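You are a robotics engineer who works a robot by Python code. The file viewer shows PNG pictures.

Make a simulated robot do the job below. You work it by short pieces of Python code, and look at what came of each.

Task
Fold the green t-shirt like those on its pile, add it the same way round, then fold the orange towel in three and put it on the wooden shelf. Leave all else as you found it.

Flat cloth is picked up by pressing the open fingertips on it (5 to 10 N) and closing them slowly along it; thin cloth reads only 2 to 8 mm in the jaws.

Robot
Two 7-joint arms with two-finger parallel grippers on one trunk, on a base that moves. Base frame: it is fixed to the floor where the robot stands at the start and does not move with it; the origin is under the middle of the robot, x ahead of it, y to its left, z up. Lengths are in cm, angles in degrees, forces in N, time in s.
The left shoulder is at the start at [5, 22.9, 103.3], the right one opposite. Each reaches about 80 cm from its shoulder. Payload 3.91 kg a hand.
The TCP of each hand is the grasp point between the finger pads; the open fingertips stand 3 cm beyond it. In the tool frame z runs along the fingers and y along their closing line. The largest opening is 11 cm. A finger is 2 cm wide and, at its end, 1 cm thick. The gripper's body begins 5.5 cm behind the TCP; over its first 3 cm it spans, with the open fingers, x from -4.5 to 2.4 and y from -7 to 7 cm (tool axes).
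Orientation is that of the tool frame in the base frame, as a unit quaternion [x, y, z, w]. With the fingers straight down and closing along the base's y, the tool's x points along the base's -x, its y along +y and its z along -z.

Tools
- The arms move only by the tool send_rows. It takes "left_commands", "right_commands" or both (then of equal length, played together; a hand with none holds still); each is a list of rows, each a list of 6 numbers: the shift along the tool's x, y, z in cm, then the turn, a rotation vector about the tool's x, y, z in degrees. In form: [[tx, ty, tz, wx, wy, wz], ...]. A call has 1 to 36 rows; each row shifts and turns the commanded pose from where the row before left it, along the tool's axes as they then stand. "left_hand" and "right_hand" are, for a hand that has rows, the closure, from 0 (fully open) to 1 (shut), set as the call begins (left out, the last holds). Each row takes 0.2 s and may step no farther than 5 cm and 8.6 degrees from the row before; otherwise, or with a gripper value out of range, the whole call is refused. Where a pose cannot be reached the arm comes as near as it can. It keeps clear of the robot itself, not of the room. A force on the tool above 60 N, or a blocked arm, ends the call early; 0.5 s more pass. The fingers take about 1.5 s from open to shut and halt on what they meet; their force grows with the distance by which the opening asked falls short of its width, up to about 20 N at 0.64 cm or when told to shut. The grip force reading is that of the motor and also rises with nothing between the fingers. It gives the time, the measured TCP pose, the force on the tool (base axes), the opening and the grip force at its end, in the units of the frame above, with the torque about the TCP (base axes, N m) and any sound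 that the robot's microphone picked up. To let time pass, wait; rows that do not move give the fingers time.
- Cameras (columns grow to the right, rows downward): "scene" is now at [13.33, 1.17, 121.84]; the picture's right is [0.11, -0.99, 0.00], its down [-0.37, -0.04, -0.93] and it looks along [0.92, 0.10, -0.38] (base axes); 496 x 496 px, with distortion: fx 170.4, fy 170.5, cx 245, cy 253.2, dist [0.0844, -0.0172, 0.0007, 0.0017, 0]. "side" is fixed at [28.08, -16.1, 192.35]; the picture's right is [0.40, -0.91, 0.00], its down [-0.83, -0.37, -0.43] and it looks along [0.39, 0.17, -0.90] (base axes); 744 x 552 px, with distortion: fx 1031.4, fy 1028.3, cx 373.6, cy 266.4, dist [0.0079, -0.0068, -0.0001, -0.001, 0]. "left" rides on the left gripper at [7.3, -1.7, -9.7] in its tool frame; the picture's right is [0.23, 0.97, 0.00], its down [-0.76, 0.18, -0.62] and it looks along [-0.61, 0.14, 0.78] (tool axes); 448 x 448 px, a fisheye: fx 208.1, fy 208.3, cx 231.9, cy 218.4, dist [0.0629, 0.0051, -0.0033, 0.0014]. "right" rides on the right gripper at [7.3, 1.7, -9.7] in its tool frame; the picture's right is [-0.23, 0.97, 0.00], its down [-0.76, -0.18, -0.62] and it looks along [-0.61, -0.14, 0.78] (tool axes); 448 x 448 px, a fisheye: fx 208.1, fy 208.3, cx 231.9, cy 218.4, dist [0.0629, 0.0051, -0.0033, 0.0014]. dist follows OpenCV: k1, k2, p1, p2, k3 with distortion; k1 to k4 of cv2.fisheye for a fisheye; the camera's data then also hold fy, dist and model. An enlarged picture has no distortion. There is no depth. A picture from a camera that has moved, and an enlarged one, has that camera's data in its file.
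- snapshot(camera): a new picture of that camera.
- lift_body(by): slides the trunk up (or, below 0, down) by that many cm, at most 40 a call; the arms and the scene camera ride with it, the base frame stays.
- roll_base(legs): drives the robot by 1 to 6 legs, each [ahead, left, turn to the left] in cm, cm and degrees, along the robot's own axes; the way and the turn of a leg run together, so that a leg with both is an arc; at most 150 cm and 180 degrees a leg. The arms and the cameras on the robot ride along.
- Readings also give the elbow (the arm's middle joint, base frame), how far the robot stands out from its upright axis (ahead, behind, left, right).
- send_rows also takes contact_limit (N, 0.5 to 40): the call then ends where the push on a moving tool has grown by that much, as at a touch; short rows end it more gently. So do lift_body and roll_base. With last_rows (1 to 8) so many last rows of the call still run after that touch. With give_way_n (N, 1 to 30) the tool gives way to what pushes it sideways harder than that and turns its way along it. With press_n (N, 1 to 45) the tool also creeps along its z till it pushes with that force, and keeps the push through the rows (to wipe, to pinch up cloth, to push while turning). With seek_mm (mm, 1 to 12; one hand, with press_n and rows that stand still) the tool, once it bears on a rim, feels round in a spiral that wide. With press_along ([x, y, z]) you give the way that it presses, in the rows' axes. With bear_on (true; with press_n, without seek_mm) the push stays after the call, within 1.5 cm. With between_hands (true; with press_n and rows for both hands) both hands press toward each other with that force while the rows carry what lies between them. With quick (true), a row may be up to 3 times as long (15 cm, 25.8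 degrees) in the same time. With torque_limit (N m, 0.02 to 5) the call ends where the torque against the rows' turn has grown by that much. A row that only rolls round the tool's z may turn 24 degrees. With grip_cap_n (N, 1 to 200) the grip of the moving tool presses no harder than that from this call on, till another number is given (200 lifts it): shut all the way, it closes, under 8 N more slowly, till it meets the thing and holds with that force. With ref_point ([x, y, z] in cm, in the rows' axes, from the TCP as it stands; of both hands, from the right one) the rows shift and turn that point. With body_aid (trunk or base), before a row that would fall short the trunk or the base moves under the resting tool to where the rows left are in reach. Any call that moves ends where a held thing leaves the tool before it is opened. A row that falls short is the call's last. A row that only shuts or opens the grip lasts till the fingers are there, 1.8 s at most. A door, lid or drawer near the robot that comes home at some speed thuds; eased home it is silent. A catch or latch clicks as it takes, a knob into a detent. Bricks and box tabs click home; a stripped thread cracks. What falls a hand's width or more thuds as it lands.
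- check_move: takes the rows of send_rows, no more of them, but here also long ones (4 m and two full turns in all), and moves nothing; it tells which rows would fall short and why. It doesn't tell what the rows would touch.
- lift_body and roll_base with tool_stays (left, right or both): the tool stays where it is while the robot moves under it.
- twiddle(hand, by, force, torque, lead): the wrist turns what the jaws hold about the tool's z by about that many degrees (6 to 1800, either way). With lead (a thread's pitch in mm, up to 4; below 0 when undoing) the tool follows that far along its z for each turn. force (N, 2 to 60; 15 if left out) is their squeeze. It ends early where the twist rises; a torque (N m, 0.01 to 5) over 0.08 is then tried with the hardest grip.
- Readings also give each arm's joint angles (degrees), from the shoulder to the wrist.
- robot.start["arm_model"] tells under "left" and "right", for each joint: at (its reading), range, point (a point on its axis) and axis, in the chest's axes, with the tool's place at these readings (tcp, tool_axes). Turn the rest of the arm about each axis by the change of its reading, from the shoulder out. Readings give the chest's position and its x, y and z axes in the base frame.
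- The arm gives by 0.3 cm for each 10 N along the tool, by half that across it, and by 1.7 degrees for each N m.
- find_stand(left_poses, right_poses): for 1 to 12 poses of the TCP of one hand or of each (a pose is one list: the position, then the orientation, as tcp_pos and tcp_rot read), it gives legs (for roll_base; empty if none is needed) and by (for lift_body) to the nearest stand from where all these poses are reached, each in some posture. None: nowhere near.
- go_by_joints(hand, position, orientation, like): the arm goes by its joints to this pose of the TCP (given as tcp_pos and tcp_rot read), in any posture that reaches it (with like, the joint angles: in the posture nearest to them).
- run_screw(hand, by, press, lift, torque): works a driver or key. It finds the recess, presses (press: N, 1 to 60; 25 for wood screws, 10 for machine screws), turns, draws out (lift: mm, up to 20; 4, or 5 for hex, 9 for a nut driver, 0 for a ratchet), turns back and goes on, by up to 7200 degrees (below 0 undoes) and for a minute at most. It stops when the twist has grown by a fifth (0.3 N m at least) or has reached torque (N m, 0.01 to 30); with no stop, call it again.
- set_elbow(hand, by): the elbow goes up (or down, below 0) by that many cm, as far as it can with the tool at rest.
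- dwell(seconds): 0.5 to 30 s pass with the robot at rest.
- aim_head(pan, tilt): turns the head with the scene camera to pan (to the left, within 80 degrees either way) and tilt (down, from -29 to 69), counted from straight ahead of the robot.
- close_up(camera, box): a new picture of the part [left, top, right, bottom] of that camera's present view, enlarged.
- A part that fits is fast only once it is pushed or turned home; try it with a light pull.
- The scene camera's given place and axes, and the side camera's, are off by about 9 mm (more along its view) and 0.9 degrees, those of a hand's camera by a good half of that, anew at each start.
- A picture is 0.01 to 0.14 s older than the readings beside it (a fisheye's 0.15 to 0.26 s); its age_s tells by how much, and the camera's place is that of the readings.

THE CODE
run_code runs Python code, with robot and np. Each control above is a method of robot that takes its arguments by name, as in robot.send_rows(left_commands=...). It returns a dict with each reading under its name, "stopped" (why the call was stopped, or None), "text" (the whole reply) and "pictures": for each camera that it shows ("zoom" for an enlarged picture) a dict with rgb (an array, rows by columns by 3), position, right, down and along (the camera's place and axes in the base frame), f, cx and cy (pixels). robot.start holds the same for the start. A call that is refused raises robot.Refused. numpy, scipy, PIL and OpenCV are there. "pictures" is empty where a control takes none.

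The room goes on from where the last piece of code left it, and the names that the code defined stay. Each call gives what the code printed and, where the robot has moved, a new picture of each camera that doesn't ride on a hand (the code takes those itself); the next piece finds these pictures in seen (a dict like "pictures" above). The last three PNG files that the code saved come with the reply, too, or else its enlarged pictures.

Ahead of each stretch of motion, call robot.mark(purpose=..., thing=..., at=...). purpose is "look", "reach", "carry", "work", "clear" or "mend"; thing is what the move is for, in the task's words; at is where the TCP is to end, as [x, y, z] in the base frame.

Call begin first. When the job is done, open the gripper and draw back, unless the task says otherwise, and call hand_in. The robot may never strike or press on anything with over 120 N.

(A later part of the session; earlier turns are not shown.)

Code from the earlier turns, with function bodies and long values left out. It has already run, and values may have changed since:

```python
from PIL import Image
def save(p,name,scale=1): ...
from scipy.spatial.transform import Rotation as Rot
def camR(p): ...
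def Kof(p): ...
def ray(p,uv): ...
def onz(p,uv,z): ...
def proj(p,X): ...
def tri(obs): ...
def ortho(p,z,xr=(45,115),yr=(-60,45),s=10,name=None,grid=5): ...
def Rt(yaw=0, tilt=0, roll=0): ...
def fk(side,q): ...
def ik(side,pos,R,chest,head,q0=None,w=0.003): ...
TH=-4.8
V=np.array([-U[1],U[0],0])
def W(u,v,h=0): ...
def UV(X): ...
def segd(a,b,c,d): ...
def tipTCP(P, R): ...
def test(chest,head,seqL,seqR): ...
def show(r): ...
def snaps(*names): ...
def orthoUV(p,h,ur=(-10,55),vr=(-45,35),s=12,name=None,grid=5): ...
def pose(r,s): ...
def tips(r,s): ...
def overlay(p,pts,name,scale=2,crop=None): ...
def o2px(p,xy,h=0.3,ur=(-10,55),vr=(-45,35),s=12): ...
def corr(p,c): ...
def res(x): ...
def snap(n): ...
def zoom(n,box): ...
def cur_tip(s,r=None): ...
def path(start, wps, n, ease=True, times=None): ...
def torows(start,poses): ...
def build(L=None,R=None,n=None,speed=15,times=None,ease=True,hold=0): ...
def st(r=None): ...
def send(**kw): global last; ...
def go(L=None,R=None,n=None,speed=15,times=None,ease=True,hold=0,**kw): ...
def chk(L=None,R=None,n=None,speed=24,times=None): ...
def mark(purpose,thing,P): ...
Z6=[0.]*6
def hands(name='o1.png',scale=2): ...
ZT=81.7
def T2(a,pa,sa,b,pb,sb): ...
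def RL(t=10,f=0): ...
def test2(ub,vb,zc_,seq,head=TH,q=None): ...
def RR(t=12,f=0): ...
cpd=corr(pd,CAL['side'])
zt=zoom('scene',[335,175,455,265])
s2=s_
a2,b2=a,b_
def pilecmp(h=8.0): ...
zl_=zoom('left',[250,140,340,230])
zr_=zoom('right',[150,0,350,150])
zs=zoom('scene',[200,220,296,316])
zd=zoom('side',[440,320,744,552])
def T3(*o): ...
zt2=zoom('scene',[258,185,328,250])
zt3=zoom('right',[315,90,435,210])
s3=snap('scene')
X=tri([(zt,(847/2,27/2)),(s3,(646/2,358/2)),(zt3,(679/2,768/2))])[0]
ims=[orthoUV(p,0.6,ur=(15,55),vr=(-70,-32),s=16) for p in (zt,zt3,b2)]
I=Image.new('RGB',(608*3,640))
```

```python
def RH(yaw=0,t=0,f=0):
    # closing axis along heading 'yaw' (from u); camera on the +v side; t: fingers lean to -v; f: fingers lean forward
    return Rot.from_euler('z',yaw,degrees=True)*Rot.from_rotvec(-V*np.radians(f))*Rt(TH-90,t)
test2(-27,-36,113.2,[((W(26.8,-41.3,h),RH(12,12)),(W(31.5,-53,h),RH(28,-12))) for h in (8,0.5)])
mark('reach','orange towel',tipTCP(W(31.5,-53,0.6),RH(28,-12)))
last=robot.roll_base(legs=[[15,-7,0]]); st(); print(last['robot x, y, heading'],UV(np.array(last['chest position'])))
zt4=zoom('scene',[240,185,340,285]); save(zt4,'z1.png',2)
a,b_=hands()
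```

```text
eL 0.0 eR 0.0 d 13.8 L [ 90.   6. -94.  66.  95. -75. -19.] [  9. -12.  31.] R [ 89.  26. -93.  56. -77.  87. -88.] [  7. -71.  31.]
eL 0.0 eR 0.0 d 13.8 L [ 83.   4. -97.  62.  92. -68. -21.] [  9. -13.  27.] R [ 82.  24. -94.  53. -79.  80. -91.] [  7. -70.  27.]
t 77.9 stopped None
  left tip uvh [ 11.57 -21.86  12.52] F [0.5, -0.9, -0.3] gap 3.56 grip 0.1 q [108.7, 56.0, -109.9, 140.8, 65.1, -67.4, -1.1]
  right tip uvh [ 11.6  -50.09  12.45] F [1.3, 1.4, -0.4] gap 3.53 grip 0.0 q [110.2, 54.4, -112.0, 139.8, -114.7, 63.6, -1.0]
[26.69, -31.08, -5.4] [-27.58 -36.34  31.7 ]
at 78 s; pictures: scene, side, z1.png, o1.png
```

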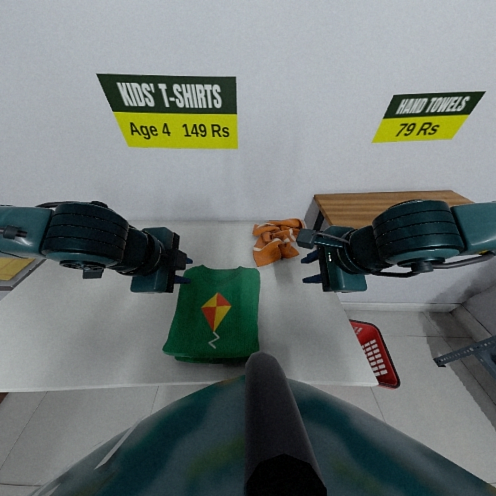

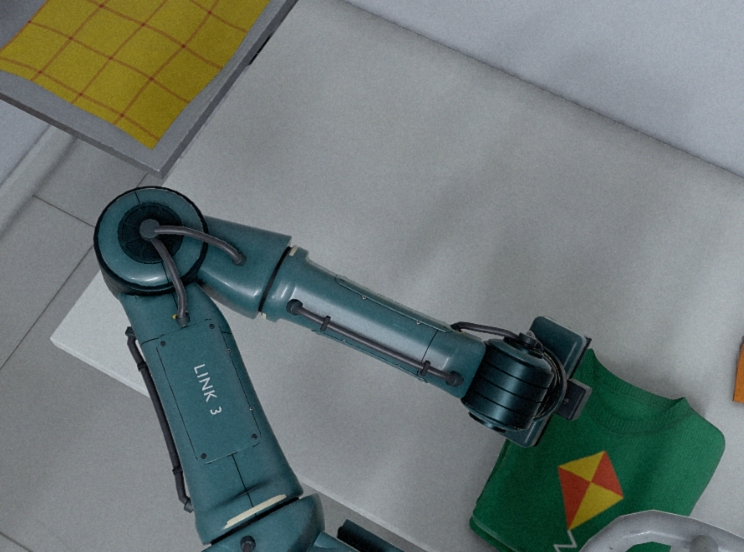

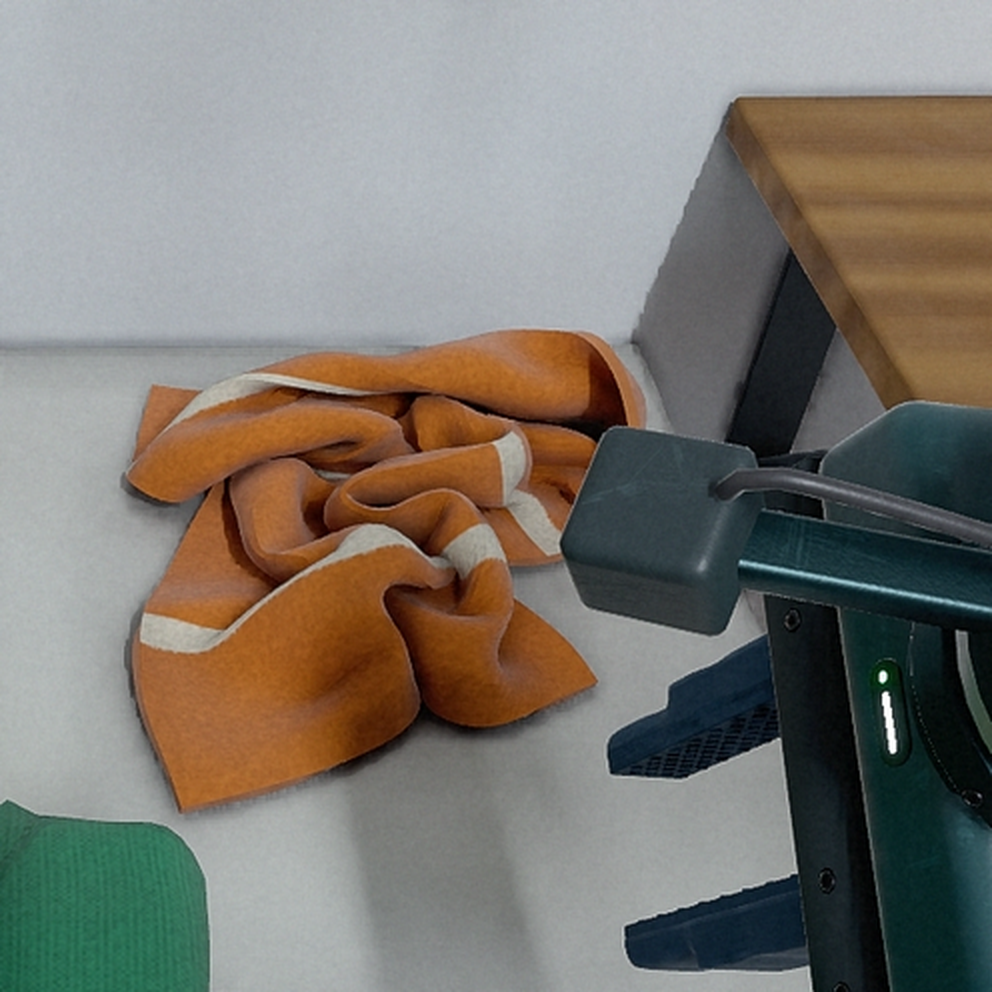

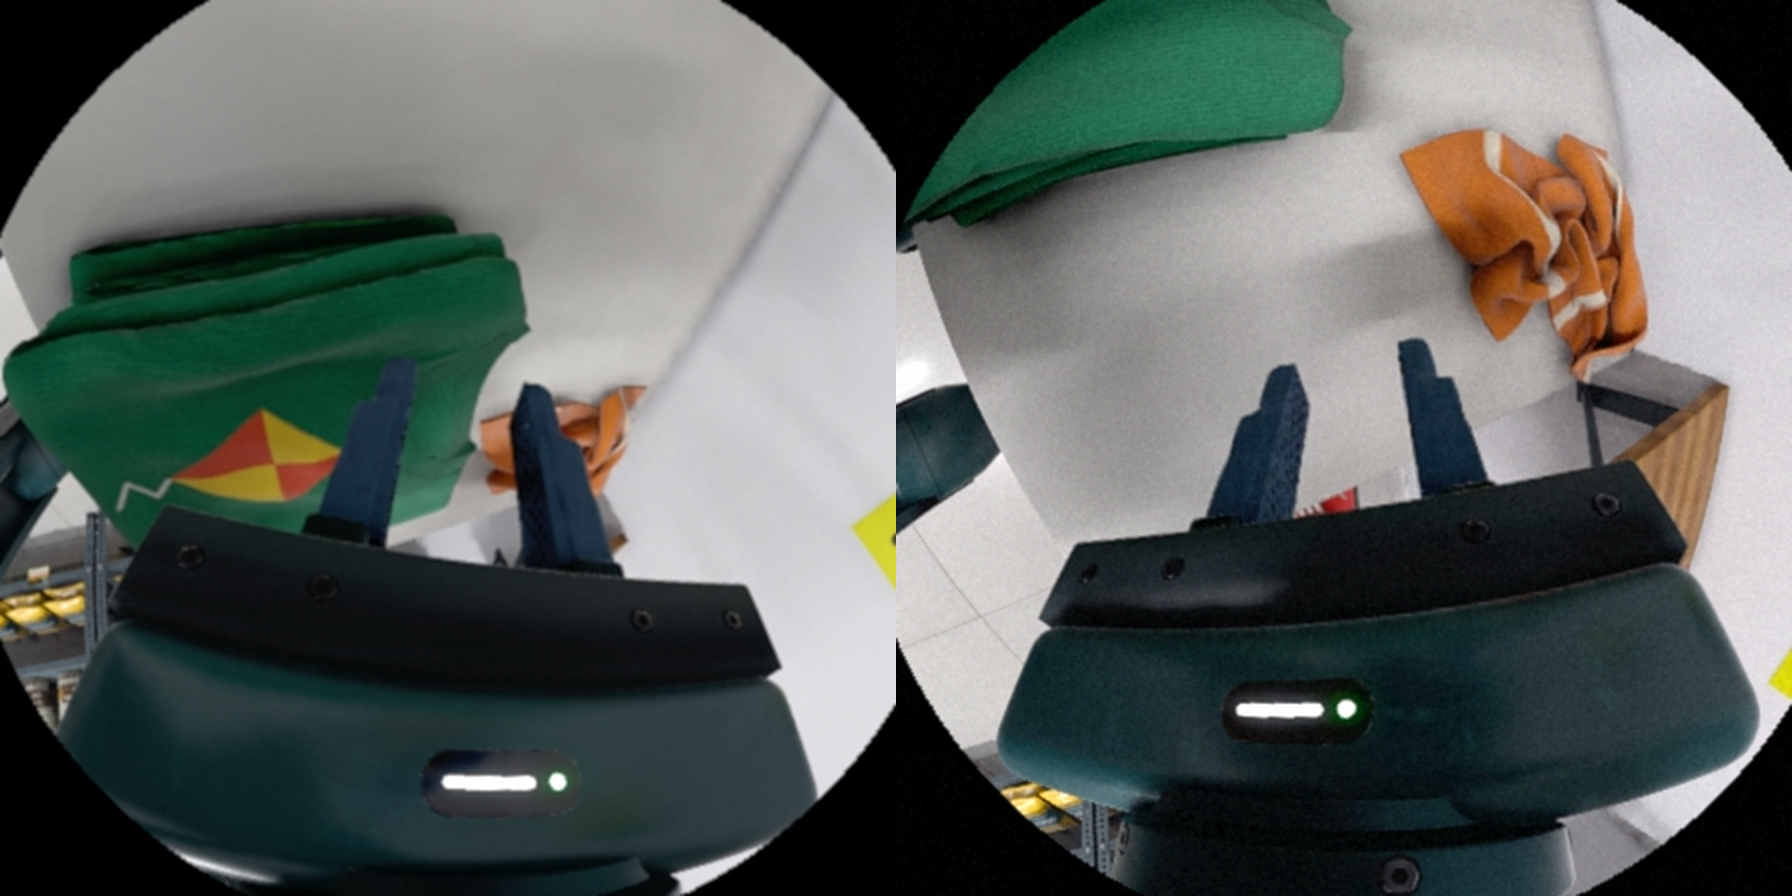

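```python
zt5=zoom('right',[240,55,380,195]); save(zt5,'z1.png',2)
ims=[orthoUV(p,0.5,ur=(20,42),vr=(-60,-36),s=30,grid=2) for p in (zt4,zt5)]
I=Image.new('RGB',(720*2,660)); [I.paste(m,(720*i,0)) for i,m in enumerate(ims)]; I.save('o1.png')
save(zoom('right',[20,40,240,130]),'z2.png',2)
```

```text
at 78 s; pictures: z1.png, o1.png, z2.png
```

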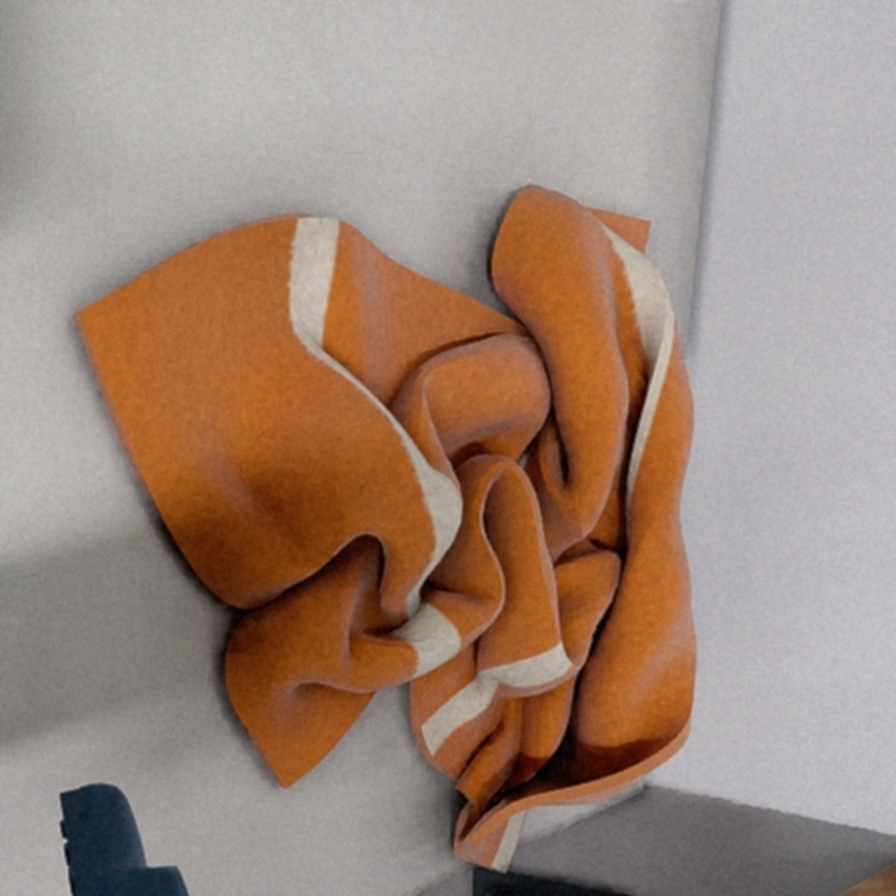

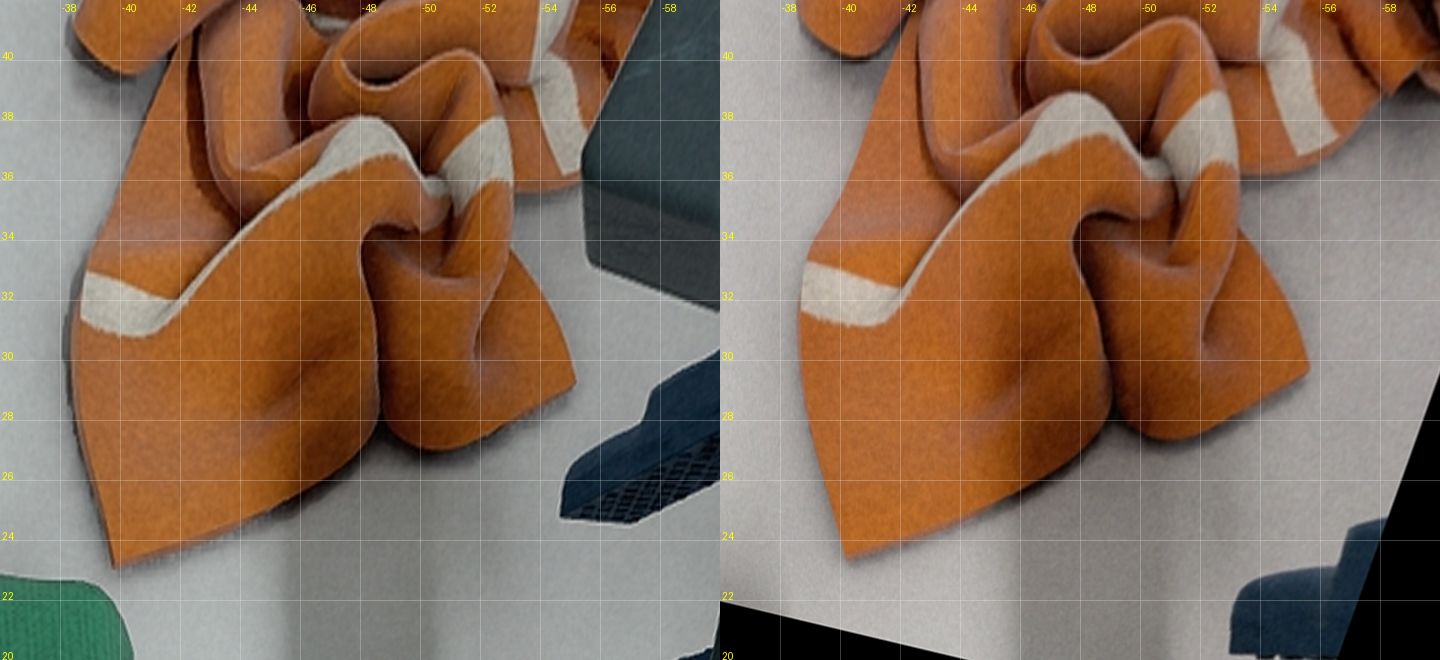

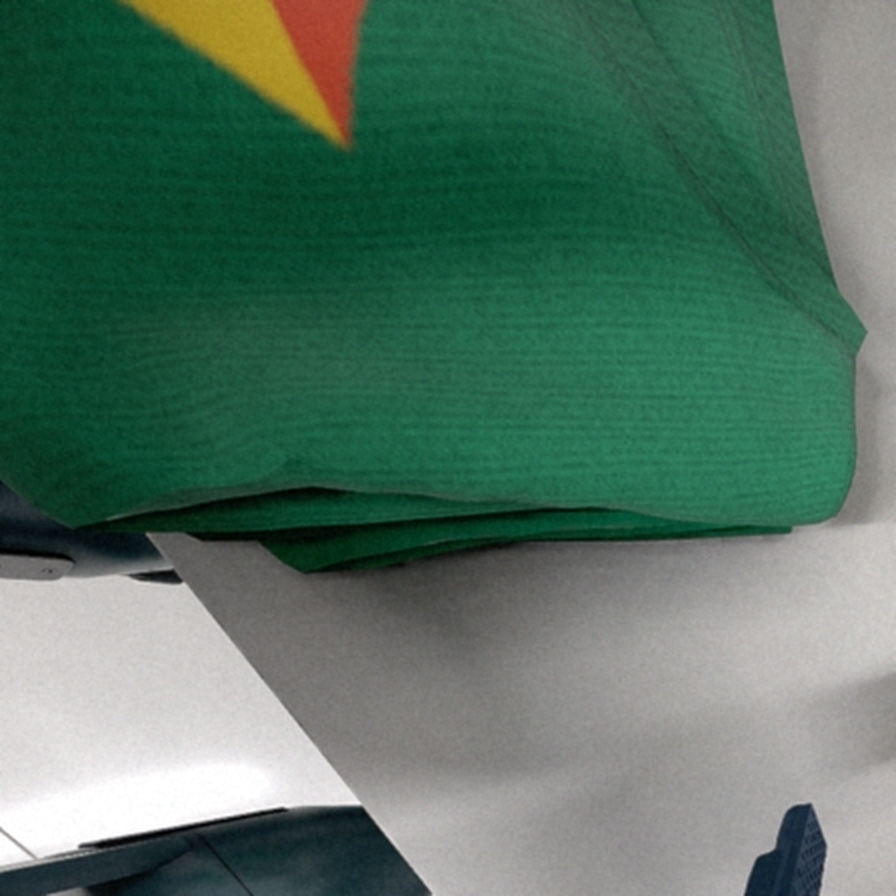

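```python
print('stripe right near end',T3((zt4,(503,560),2),(zt5,(416,677),2),(zt2,(612,510),2)))
print('crease start',T3((zt4,(497,680),2),(zt5,(292,687),2)))
print('valley',T3((zt4,(452,618),2),(zt5,(366,632),2)))
print('B',T3((zt4,(598,682),2),(zt5,(287,787),2),(zt,(838,620),2)))
print('A',T3((zt4,(182,812),2),(zt5,(76,316),2),(zt,(482,745),2)))
print('stripeL',T3((zt4,(141,645),2),(zt5,(298,218),2)))
def dirv(deg): return np.array([np.cos(np.radians(deg)),np.sin(np.radians(deg))])
def fingers(c,yaw,gap,h=0.5):
    d=dirv(yaw); n=dirv(yaw+90); return [W(*(c+s*(gap/2+e)*d+k*n),h) for s in (-1,1) for e in (0,1) for k in (-1,1)]
cB=np.array([29.6,-55.5])+2.3*dirv(24)+1.15*dirv(114); cA=np.array([23.4,-40.1])+2.9*dirv(16)+1.6*dirv(-74); print(cA,cB)
overlay(zt5,fingers(cB,20,3.4)+fingers(cA,16,4.2),'z1.png',2)
```

```text
stripe right near end (array([ 34.51, -52.6 ,   2.06]), [0.29, 0.26, 0.14])
crease start (array([ 35.58, -53.64,  -5.47]), [0.29, 0.29])
valley (array([ 35.76, -51.4 ,  -1.79]), [0.51, 0.51])
B (array([ 29.97, -55.67,  -0.04]), [0.24, 0.29, 0.08])
A (array([ 23.69, -40.05,  -0.1 ]), [0.17, 0.15, 0.07])
stripeL (array([ 31.52, -38.72,   0.42]), [0.19, 0.19])
[ 26.63 -40.84] [ 31.23 -53.51]
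at 78 s; pictures: z1.png
```

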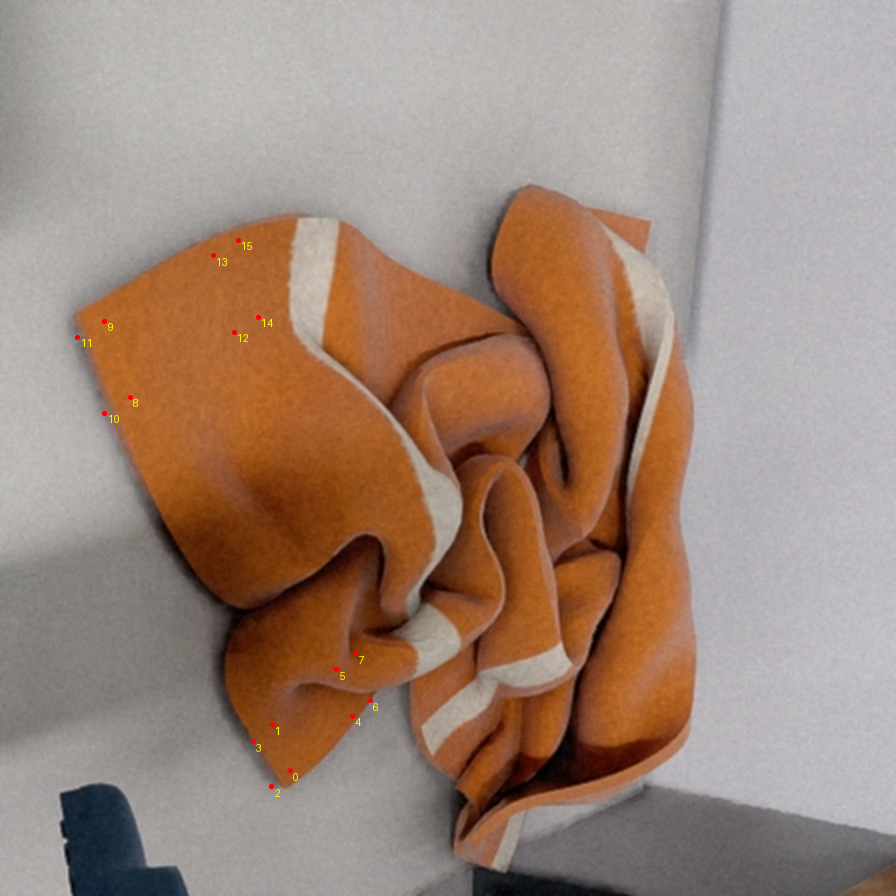

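```python
cA=np.array([26.9,-41.1]); cB=np.array([31.15,-53.45]); RA=RH(16,18); RB=RH(6,-2)
Lw=[(W(22,-35,12.5),RH(10,16,8)),(W(cA[0],cA[1]+0.3,3.5),RA)]; Rw=[(W(24,-53,10.5),RH(4,-6,8)),(W(cB[0],cB[1],3.5),RB)]
chk(Lw+[(W(*cA,0.5),RA)],Rw+[(W(*cB,0.3),RB)],times=[6,10,11],n=16)
b=build(Lw,Rw,speed=20,times=[6,10]); c=robot.check_move(**b)['text']; print(c)
if 'every row' in c:
    mark('reach','orange towel',tipTCP(W(*cB,0.4),RB))
    send(**b,left_hand=0.62,right_hand=0.70)
    a,b_=snap('left'),snap('right')
    I=Image.new('RGB',(1792,896)); I.paste(overlay(a,fingers(cA,16,4.2,0.3),None),(0,0)); I.paste(overlay(b_,fingers(cB,6,3.3,0.3),None),(896,0)); I.save('o1.png')
    overlay(zoom('right',[160,100,300,240]),fingers(cB,6,3.3,0.3),'z1.png')
```

```text
16 rows: every row is in reach
every row is in reach
t 80.4 stopped None
  left tip uvh [ 26.94 -40.81   3.55] F [0.4, -0.1, 0.1] gap 4.14 grip 0.1 q [88.3, 10.5, -101.3, 69.7, 97.6, -61.2, -16.5]
  right tip uvh [ 31.16 -53.37   3.44] F [0.2, -0.1, 0.2] gap 3.25 grip 0.1 q [93.8, 22.4, -111.1, 61.1, -75.2, 73.7, -60.9]
  >> ["left joints allow a turn about the tool's z of: [150.0, -190.0]", "right joints allow a turn about the tool's z of: [240.0, -110.0]"]
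at 80 s; pictures: scene, side, o1.png, z1.png
```

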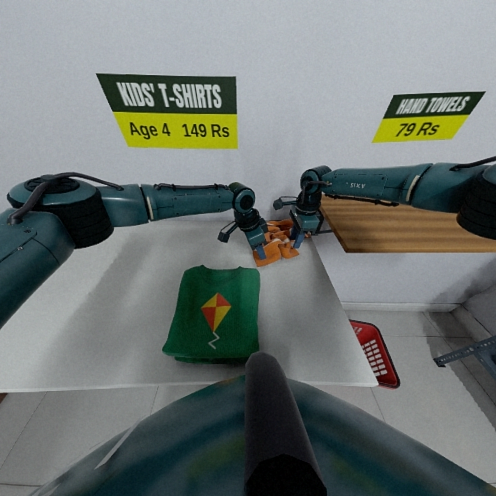

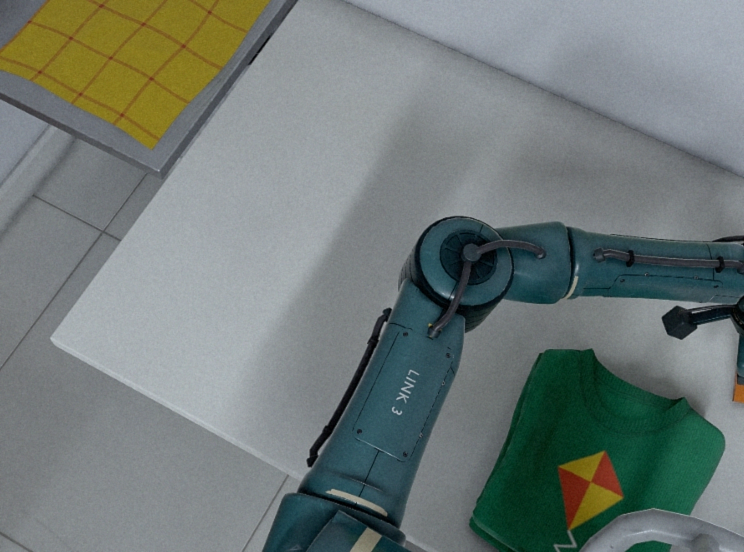

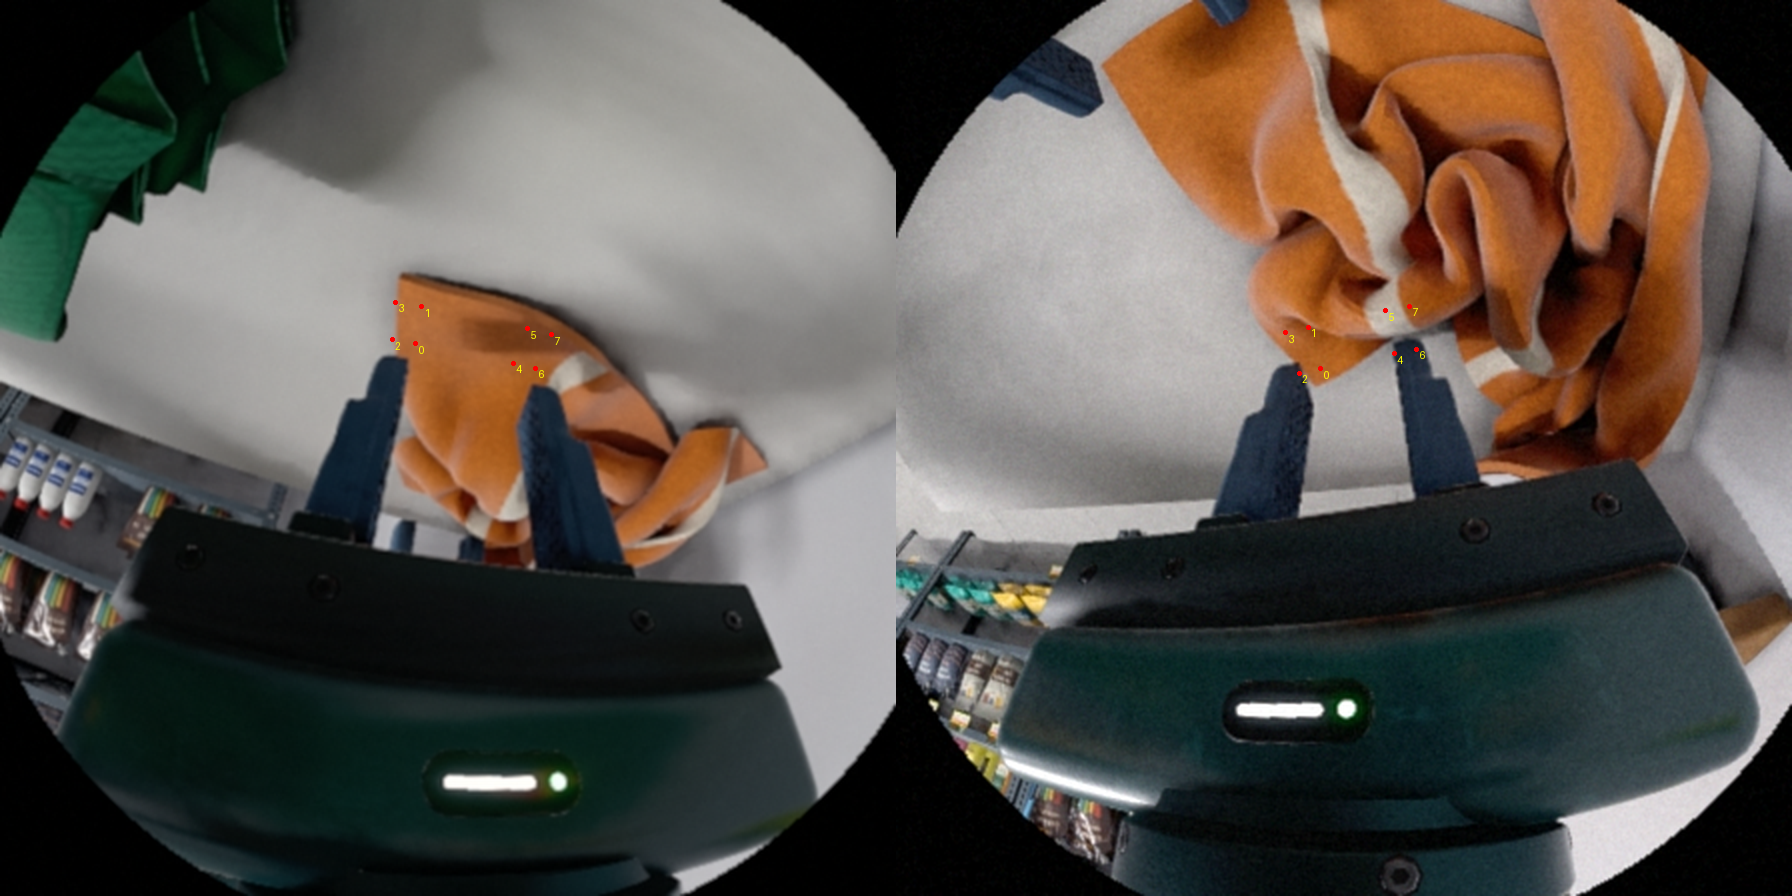

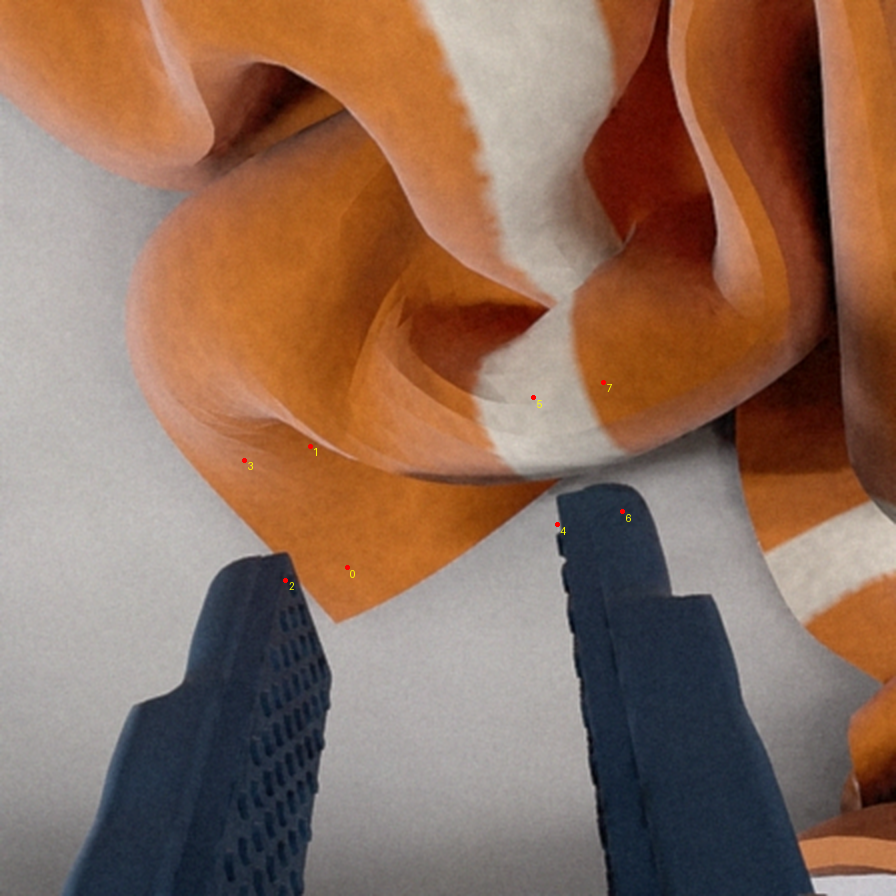

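```python
cA=np.array([26.95,-41.2]); cB=np.array([31.05,-53.3])
go(L=[(W(*cA,0.7),RA)],R=[(W(*cB,0.4),RB)],n=6,contact_limit=5)
send(left_commands=[Z6]*3,right_commands=[Z6]*3,press_n=8)
a,b_=hands(); save(zoom('right',[160,100,300,240]),'z1.png',2)
```

```text
t 82.1 stopped None
  left tip uvh [ 26.94 -41.2    0.79] F [0.1, 0.3, 1.2] gap 4.14 grip 0.0 q [85.3, 9.3, -102.1, 67.8, 95.6, -59.0, -16.3]
  right tip uvh [ 31.07 -53.35   0.53] F [0.6, -0.3, 1.2] gap 3.25 grip 0.4 q [90.9, 21.8, -111.6, 60.1, -76.6, 71.0, -60.5]
  >> ["left joints allow a turn about the tool's z of: [150.0, -190.0]", "right joints allow a turn about the tool's z of: [240.0, -110.0]"]
t 83.1 stopped None
  left tip uvh [ 27.   -41.28   0.65] F [-0.4, 1.3, 6.7] gap 4.14 grip 0.1 q [85.0, 9.1, -102.0, 67.3, 95.4, -58.8, -16.5]
  right tip uvh [ 31.08 -53.37   0.24] F [0.7, -0.8, 4.7] gap 3.25 grip 0.0 q [90.5, 21.8, -111.7, 59.8, -76.7, 70.5, -60.6]
  >> ["left joints allow a turn about the tool's z of: [150.0, -190.0]", "right joints allow a turn about the tool's z of: [240.0, -110.0]"]
at 83 s; pictures: scene, side, o1.png, z1.png
```

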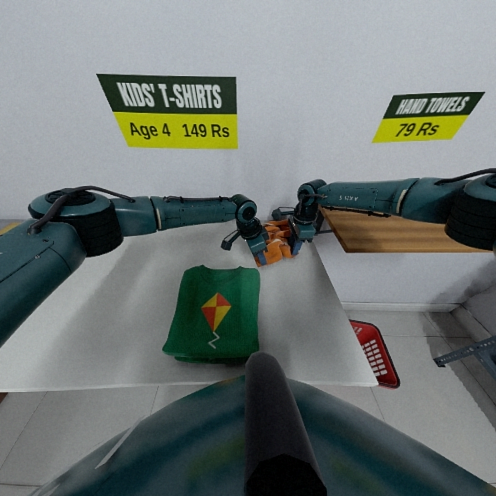

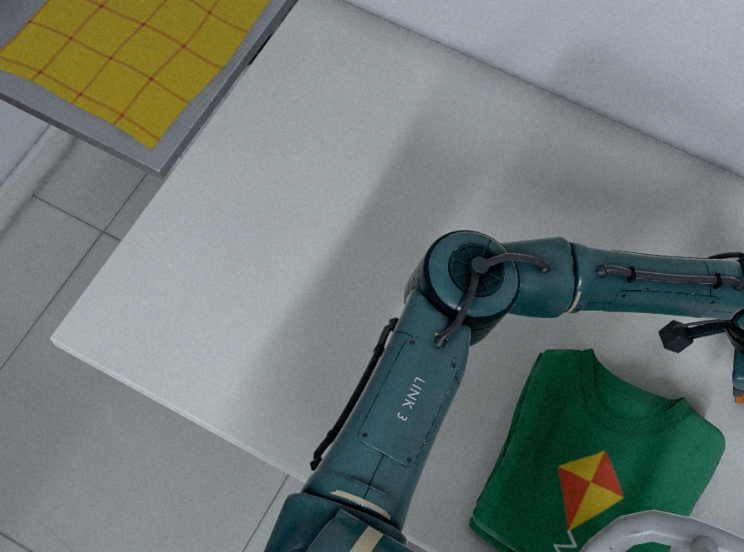

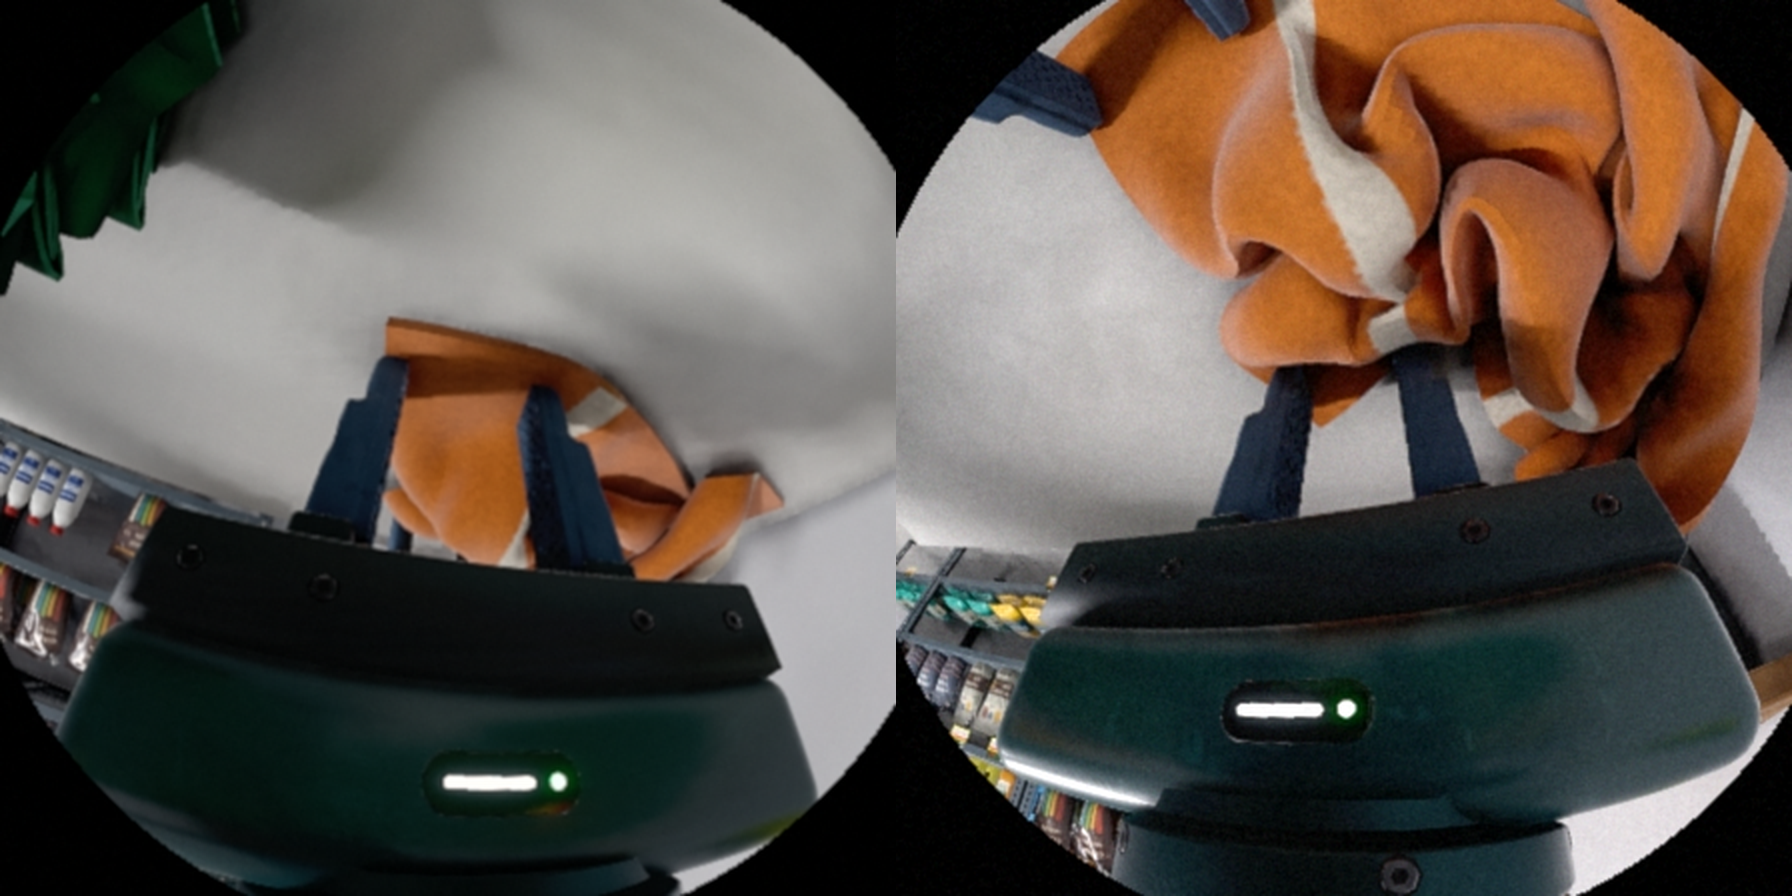

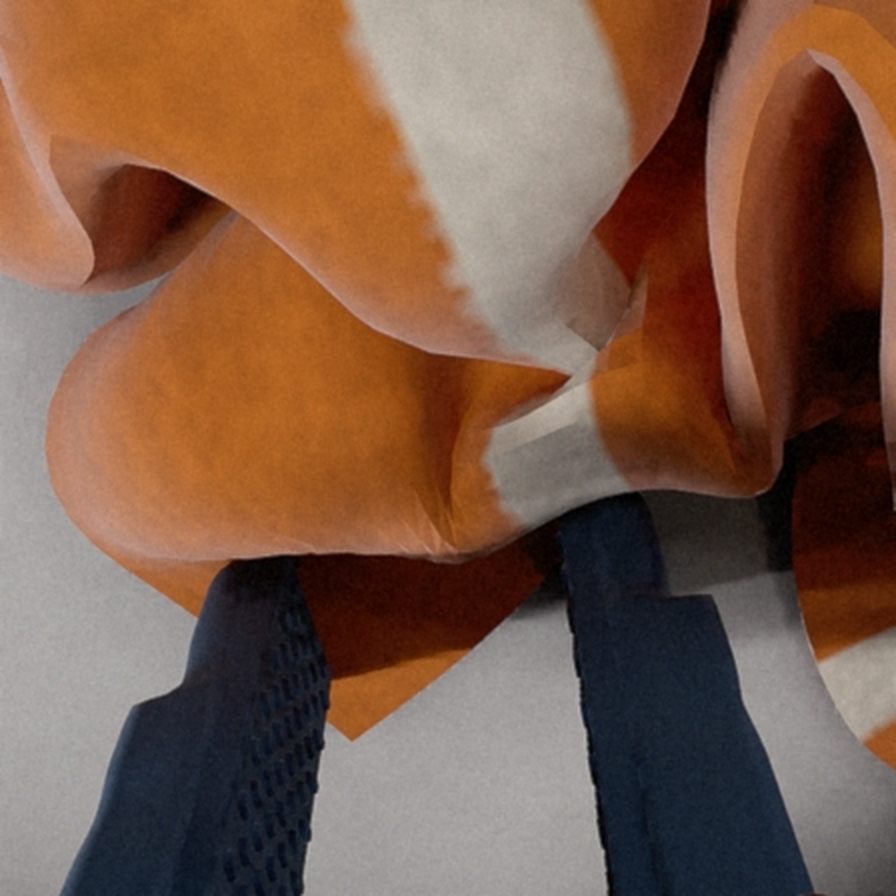

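```python
send(left_commands=[Z6]*6,right_commands=[Z6]*6,press_n=8,left_hand=1,right_hand=1,grip_cap_n=7)
a,b_=hands(); save(zoom('right',[170,130,280,240]),'z1.png',2); save(zoom('left',[180,130,290,240]),'z2.png',2)
```

```text
t 89.2 stopped None
  left tip uvh [ 27.05 -41.44   0.66] F [1.6, 0.5, 7.7] gap 0.62 grip 7.9 q [84.7, 9.0, -101.6, 67.3, 94.8, -58.8, -16.6]
  right tip uvh [ 31.09 -53.25   0.11] F [0.2, 0.1, 8.3] gap 0.0 grip 2.0 q [90.2, 21.5, -111.6, 59.4, -76.8, 70.6, -60.6]
  >> ["left joints allow a turn about the tool's z of: [150.0, -190.0]", "right joints allow a turn about the tool's z of: [240.0, -110.0]"]
at 89 s; pictures: scene, side, o1.png, z1.png, z2.png
```

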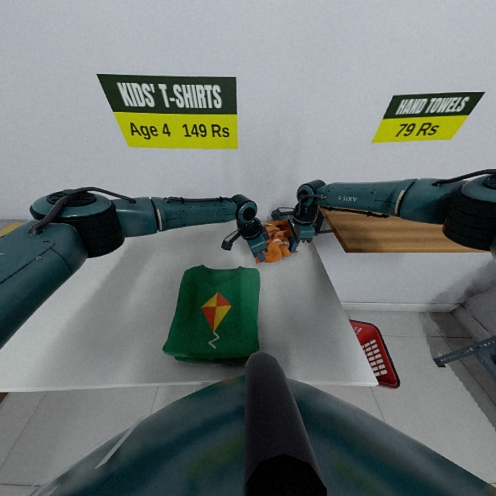

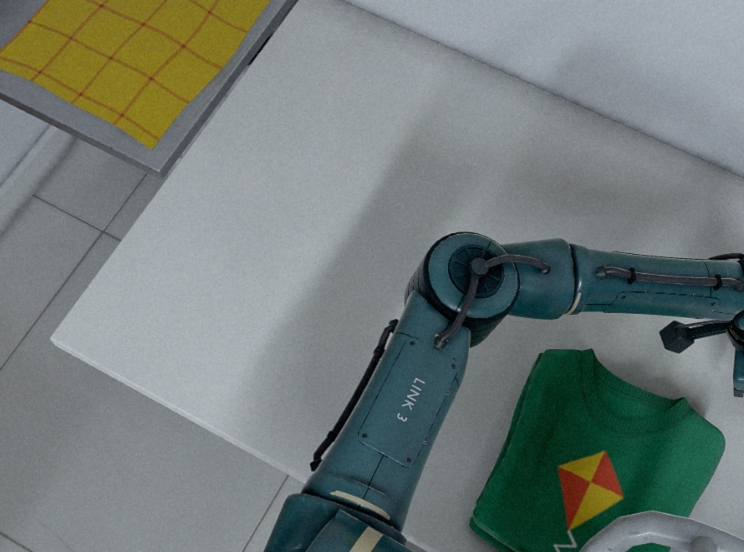

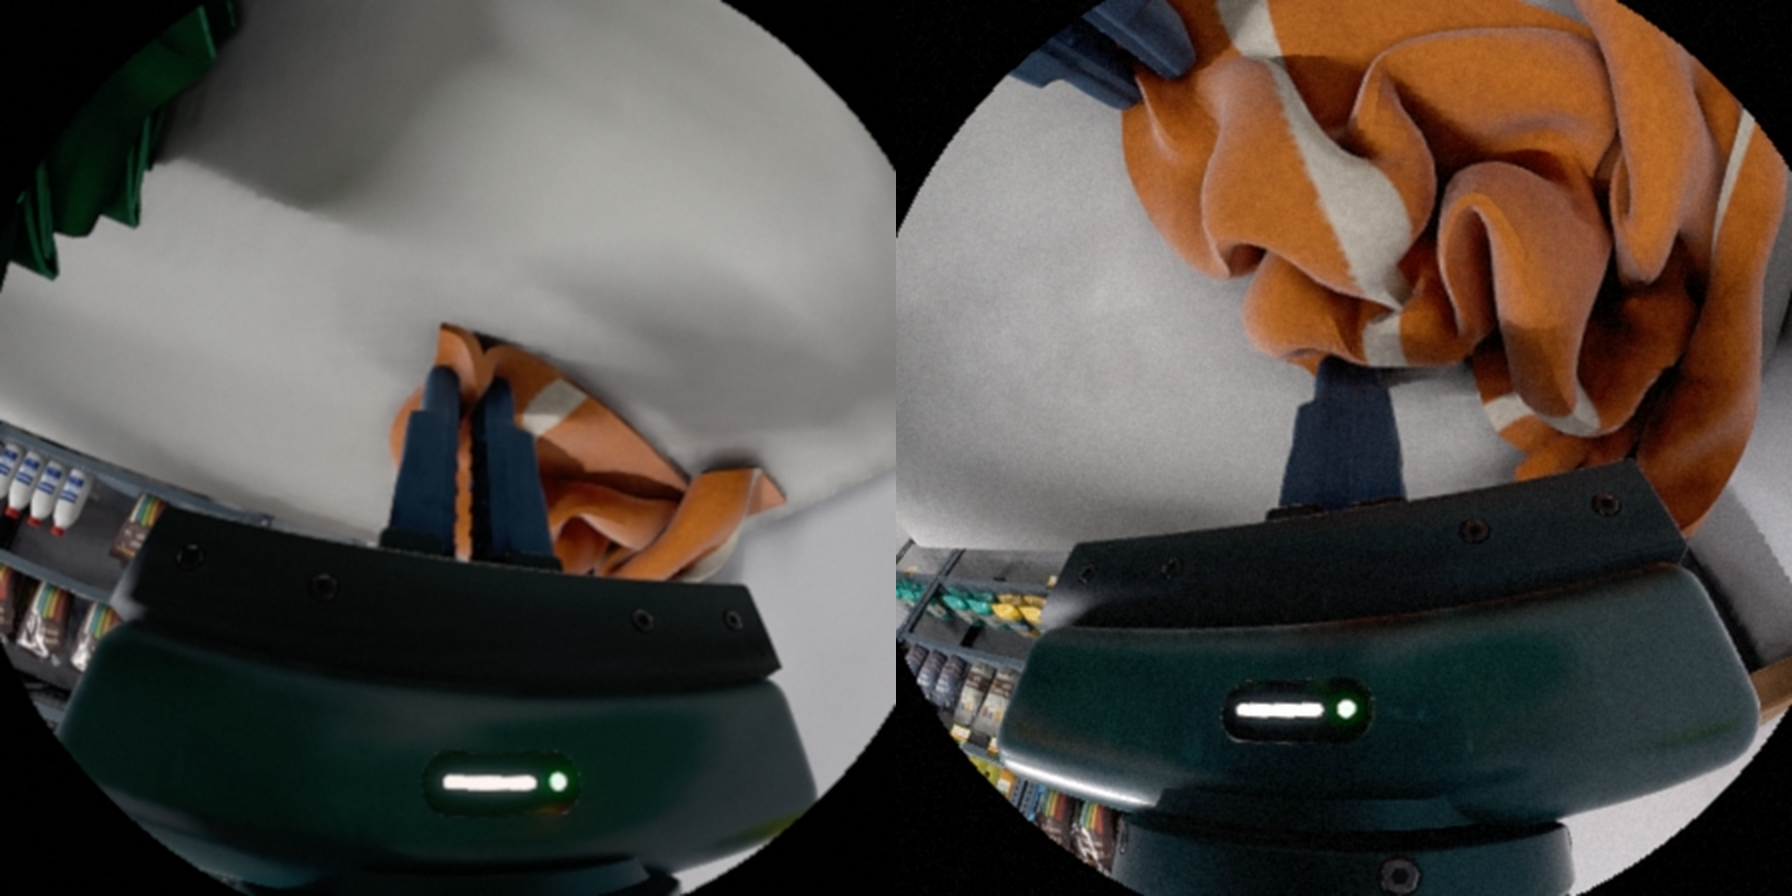

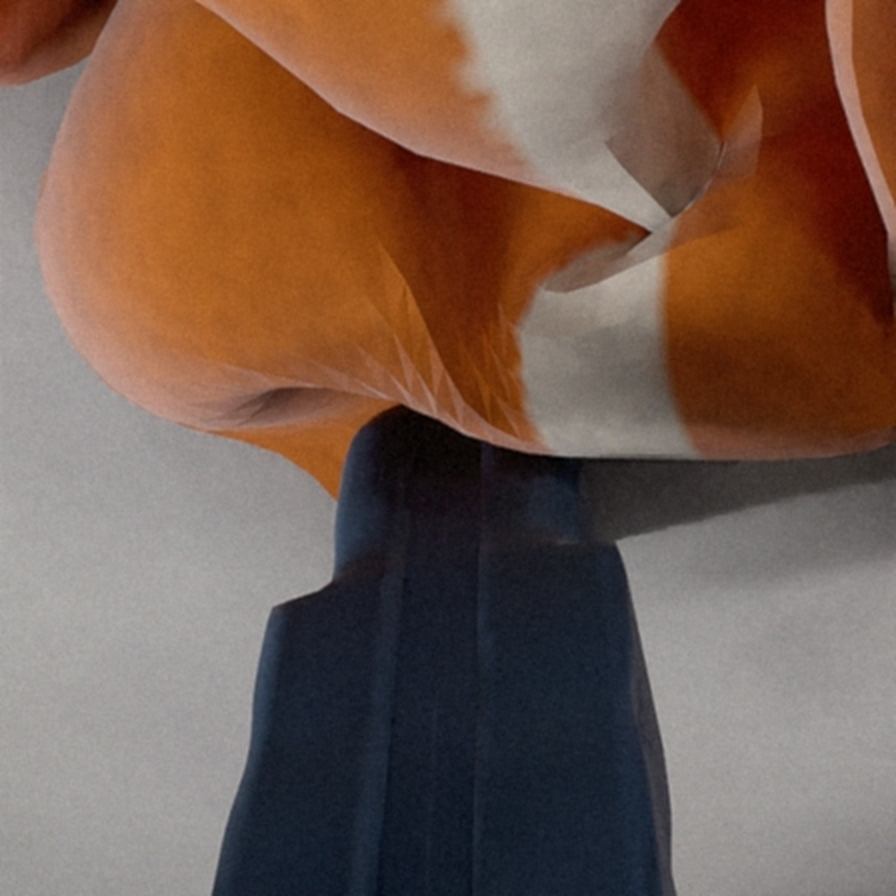

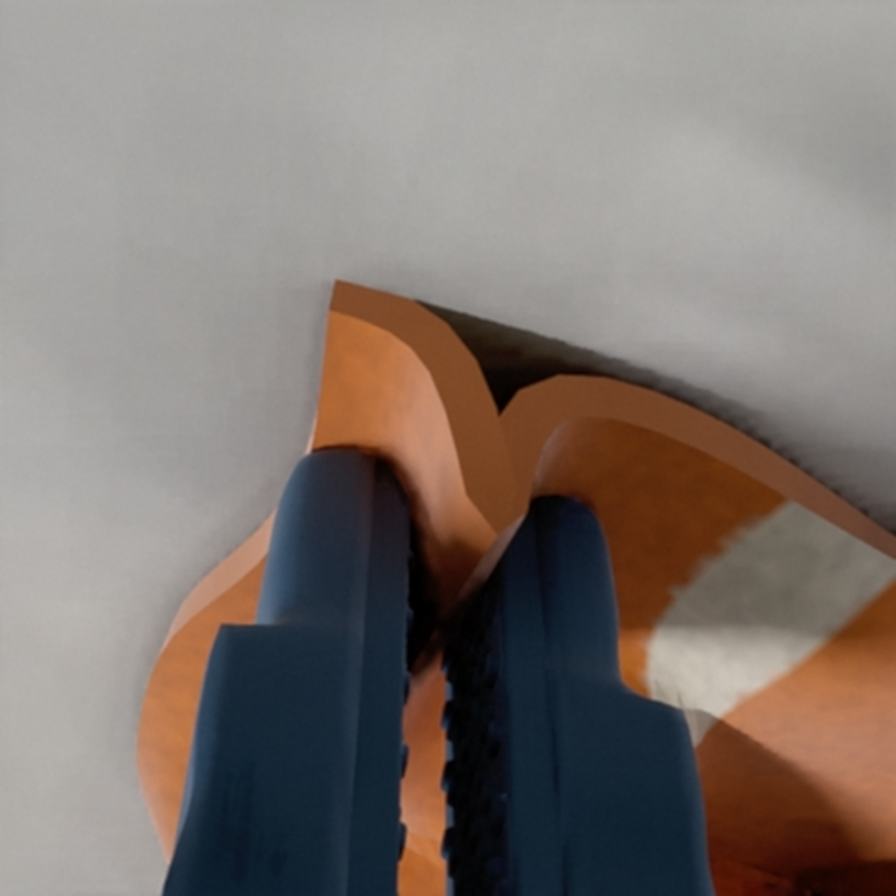

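```python
mark('mend','orange towel',tipTCP(W(25.5,-55.5,0.3),RB))
b=build(R=[(W(25.3,-55.3,0.11),RB)],n=8)
send(**b,press_n=5)
a,b_=hands(); save(zoom('right',[150,100,310,260]),'z1.png',2); save(zoom('scene',[240,200,340,300]),'z2.png',2)
```

```text
t 91.2 stopped None
  left tip uvh [ 27.06 -41.44   0.65] F [1.1, 0.6, 8.1] gap 0.62 grip 8.2 q [84.8, 9.0, -101.6, 67.3, 94.8, -58.9, -16.6]
  right tip uvh [ 25.41 -55.29   0.21] F [1.6, 0.2, 4.8] gap 0.0 grip 2.1 q [93.7, 32.7, -113.8, 80.3, -81.1, 67.6, -51.4]
  >> ["right joints allow a turn about the tool's z of: [230.0, -120.0]"]
at 91 s; pictures: scene, side, o1.png, z1.png, z2.png
```

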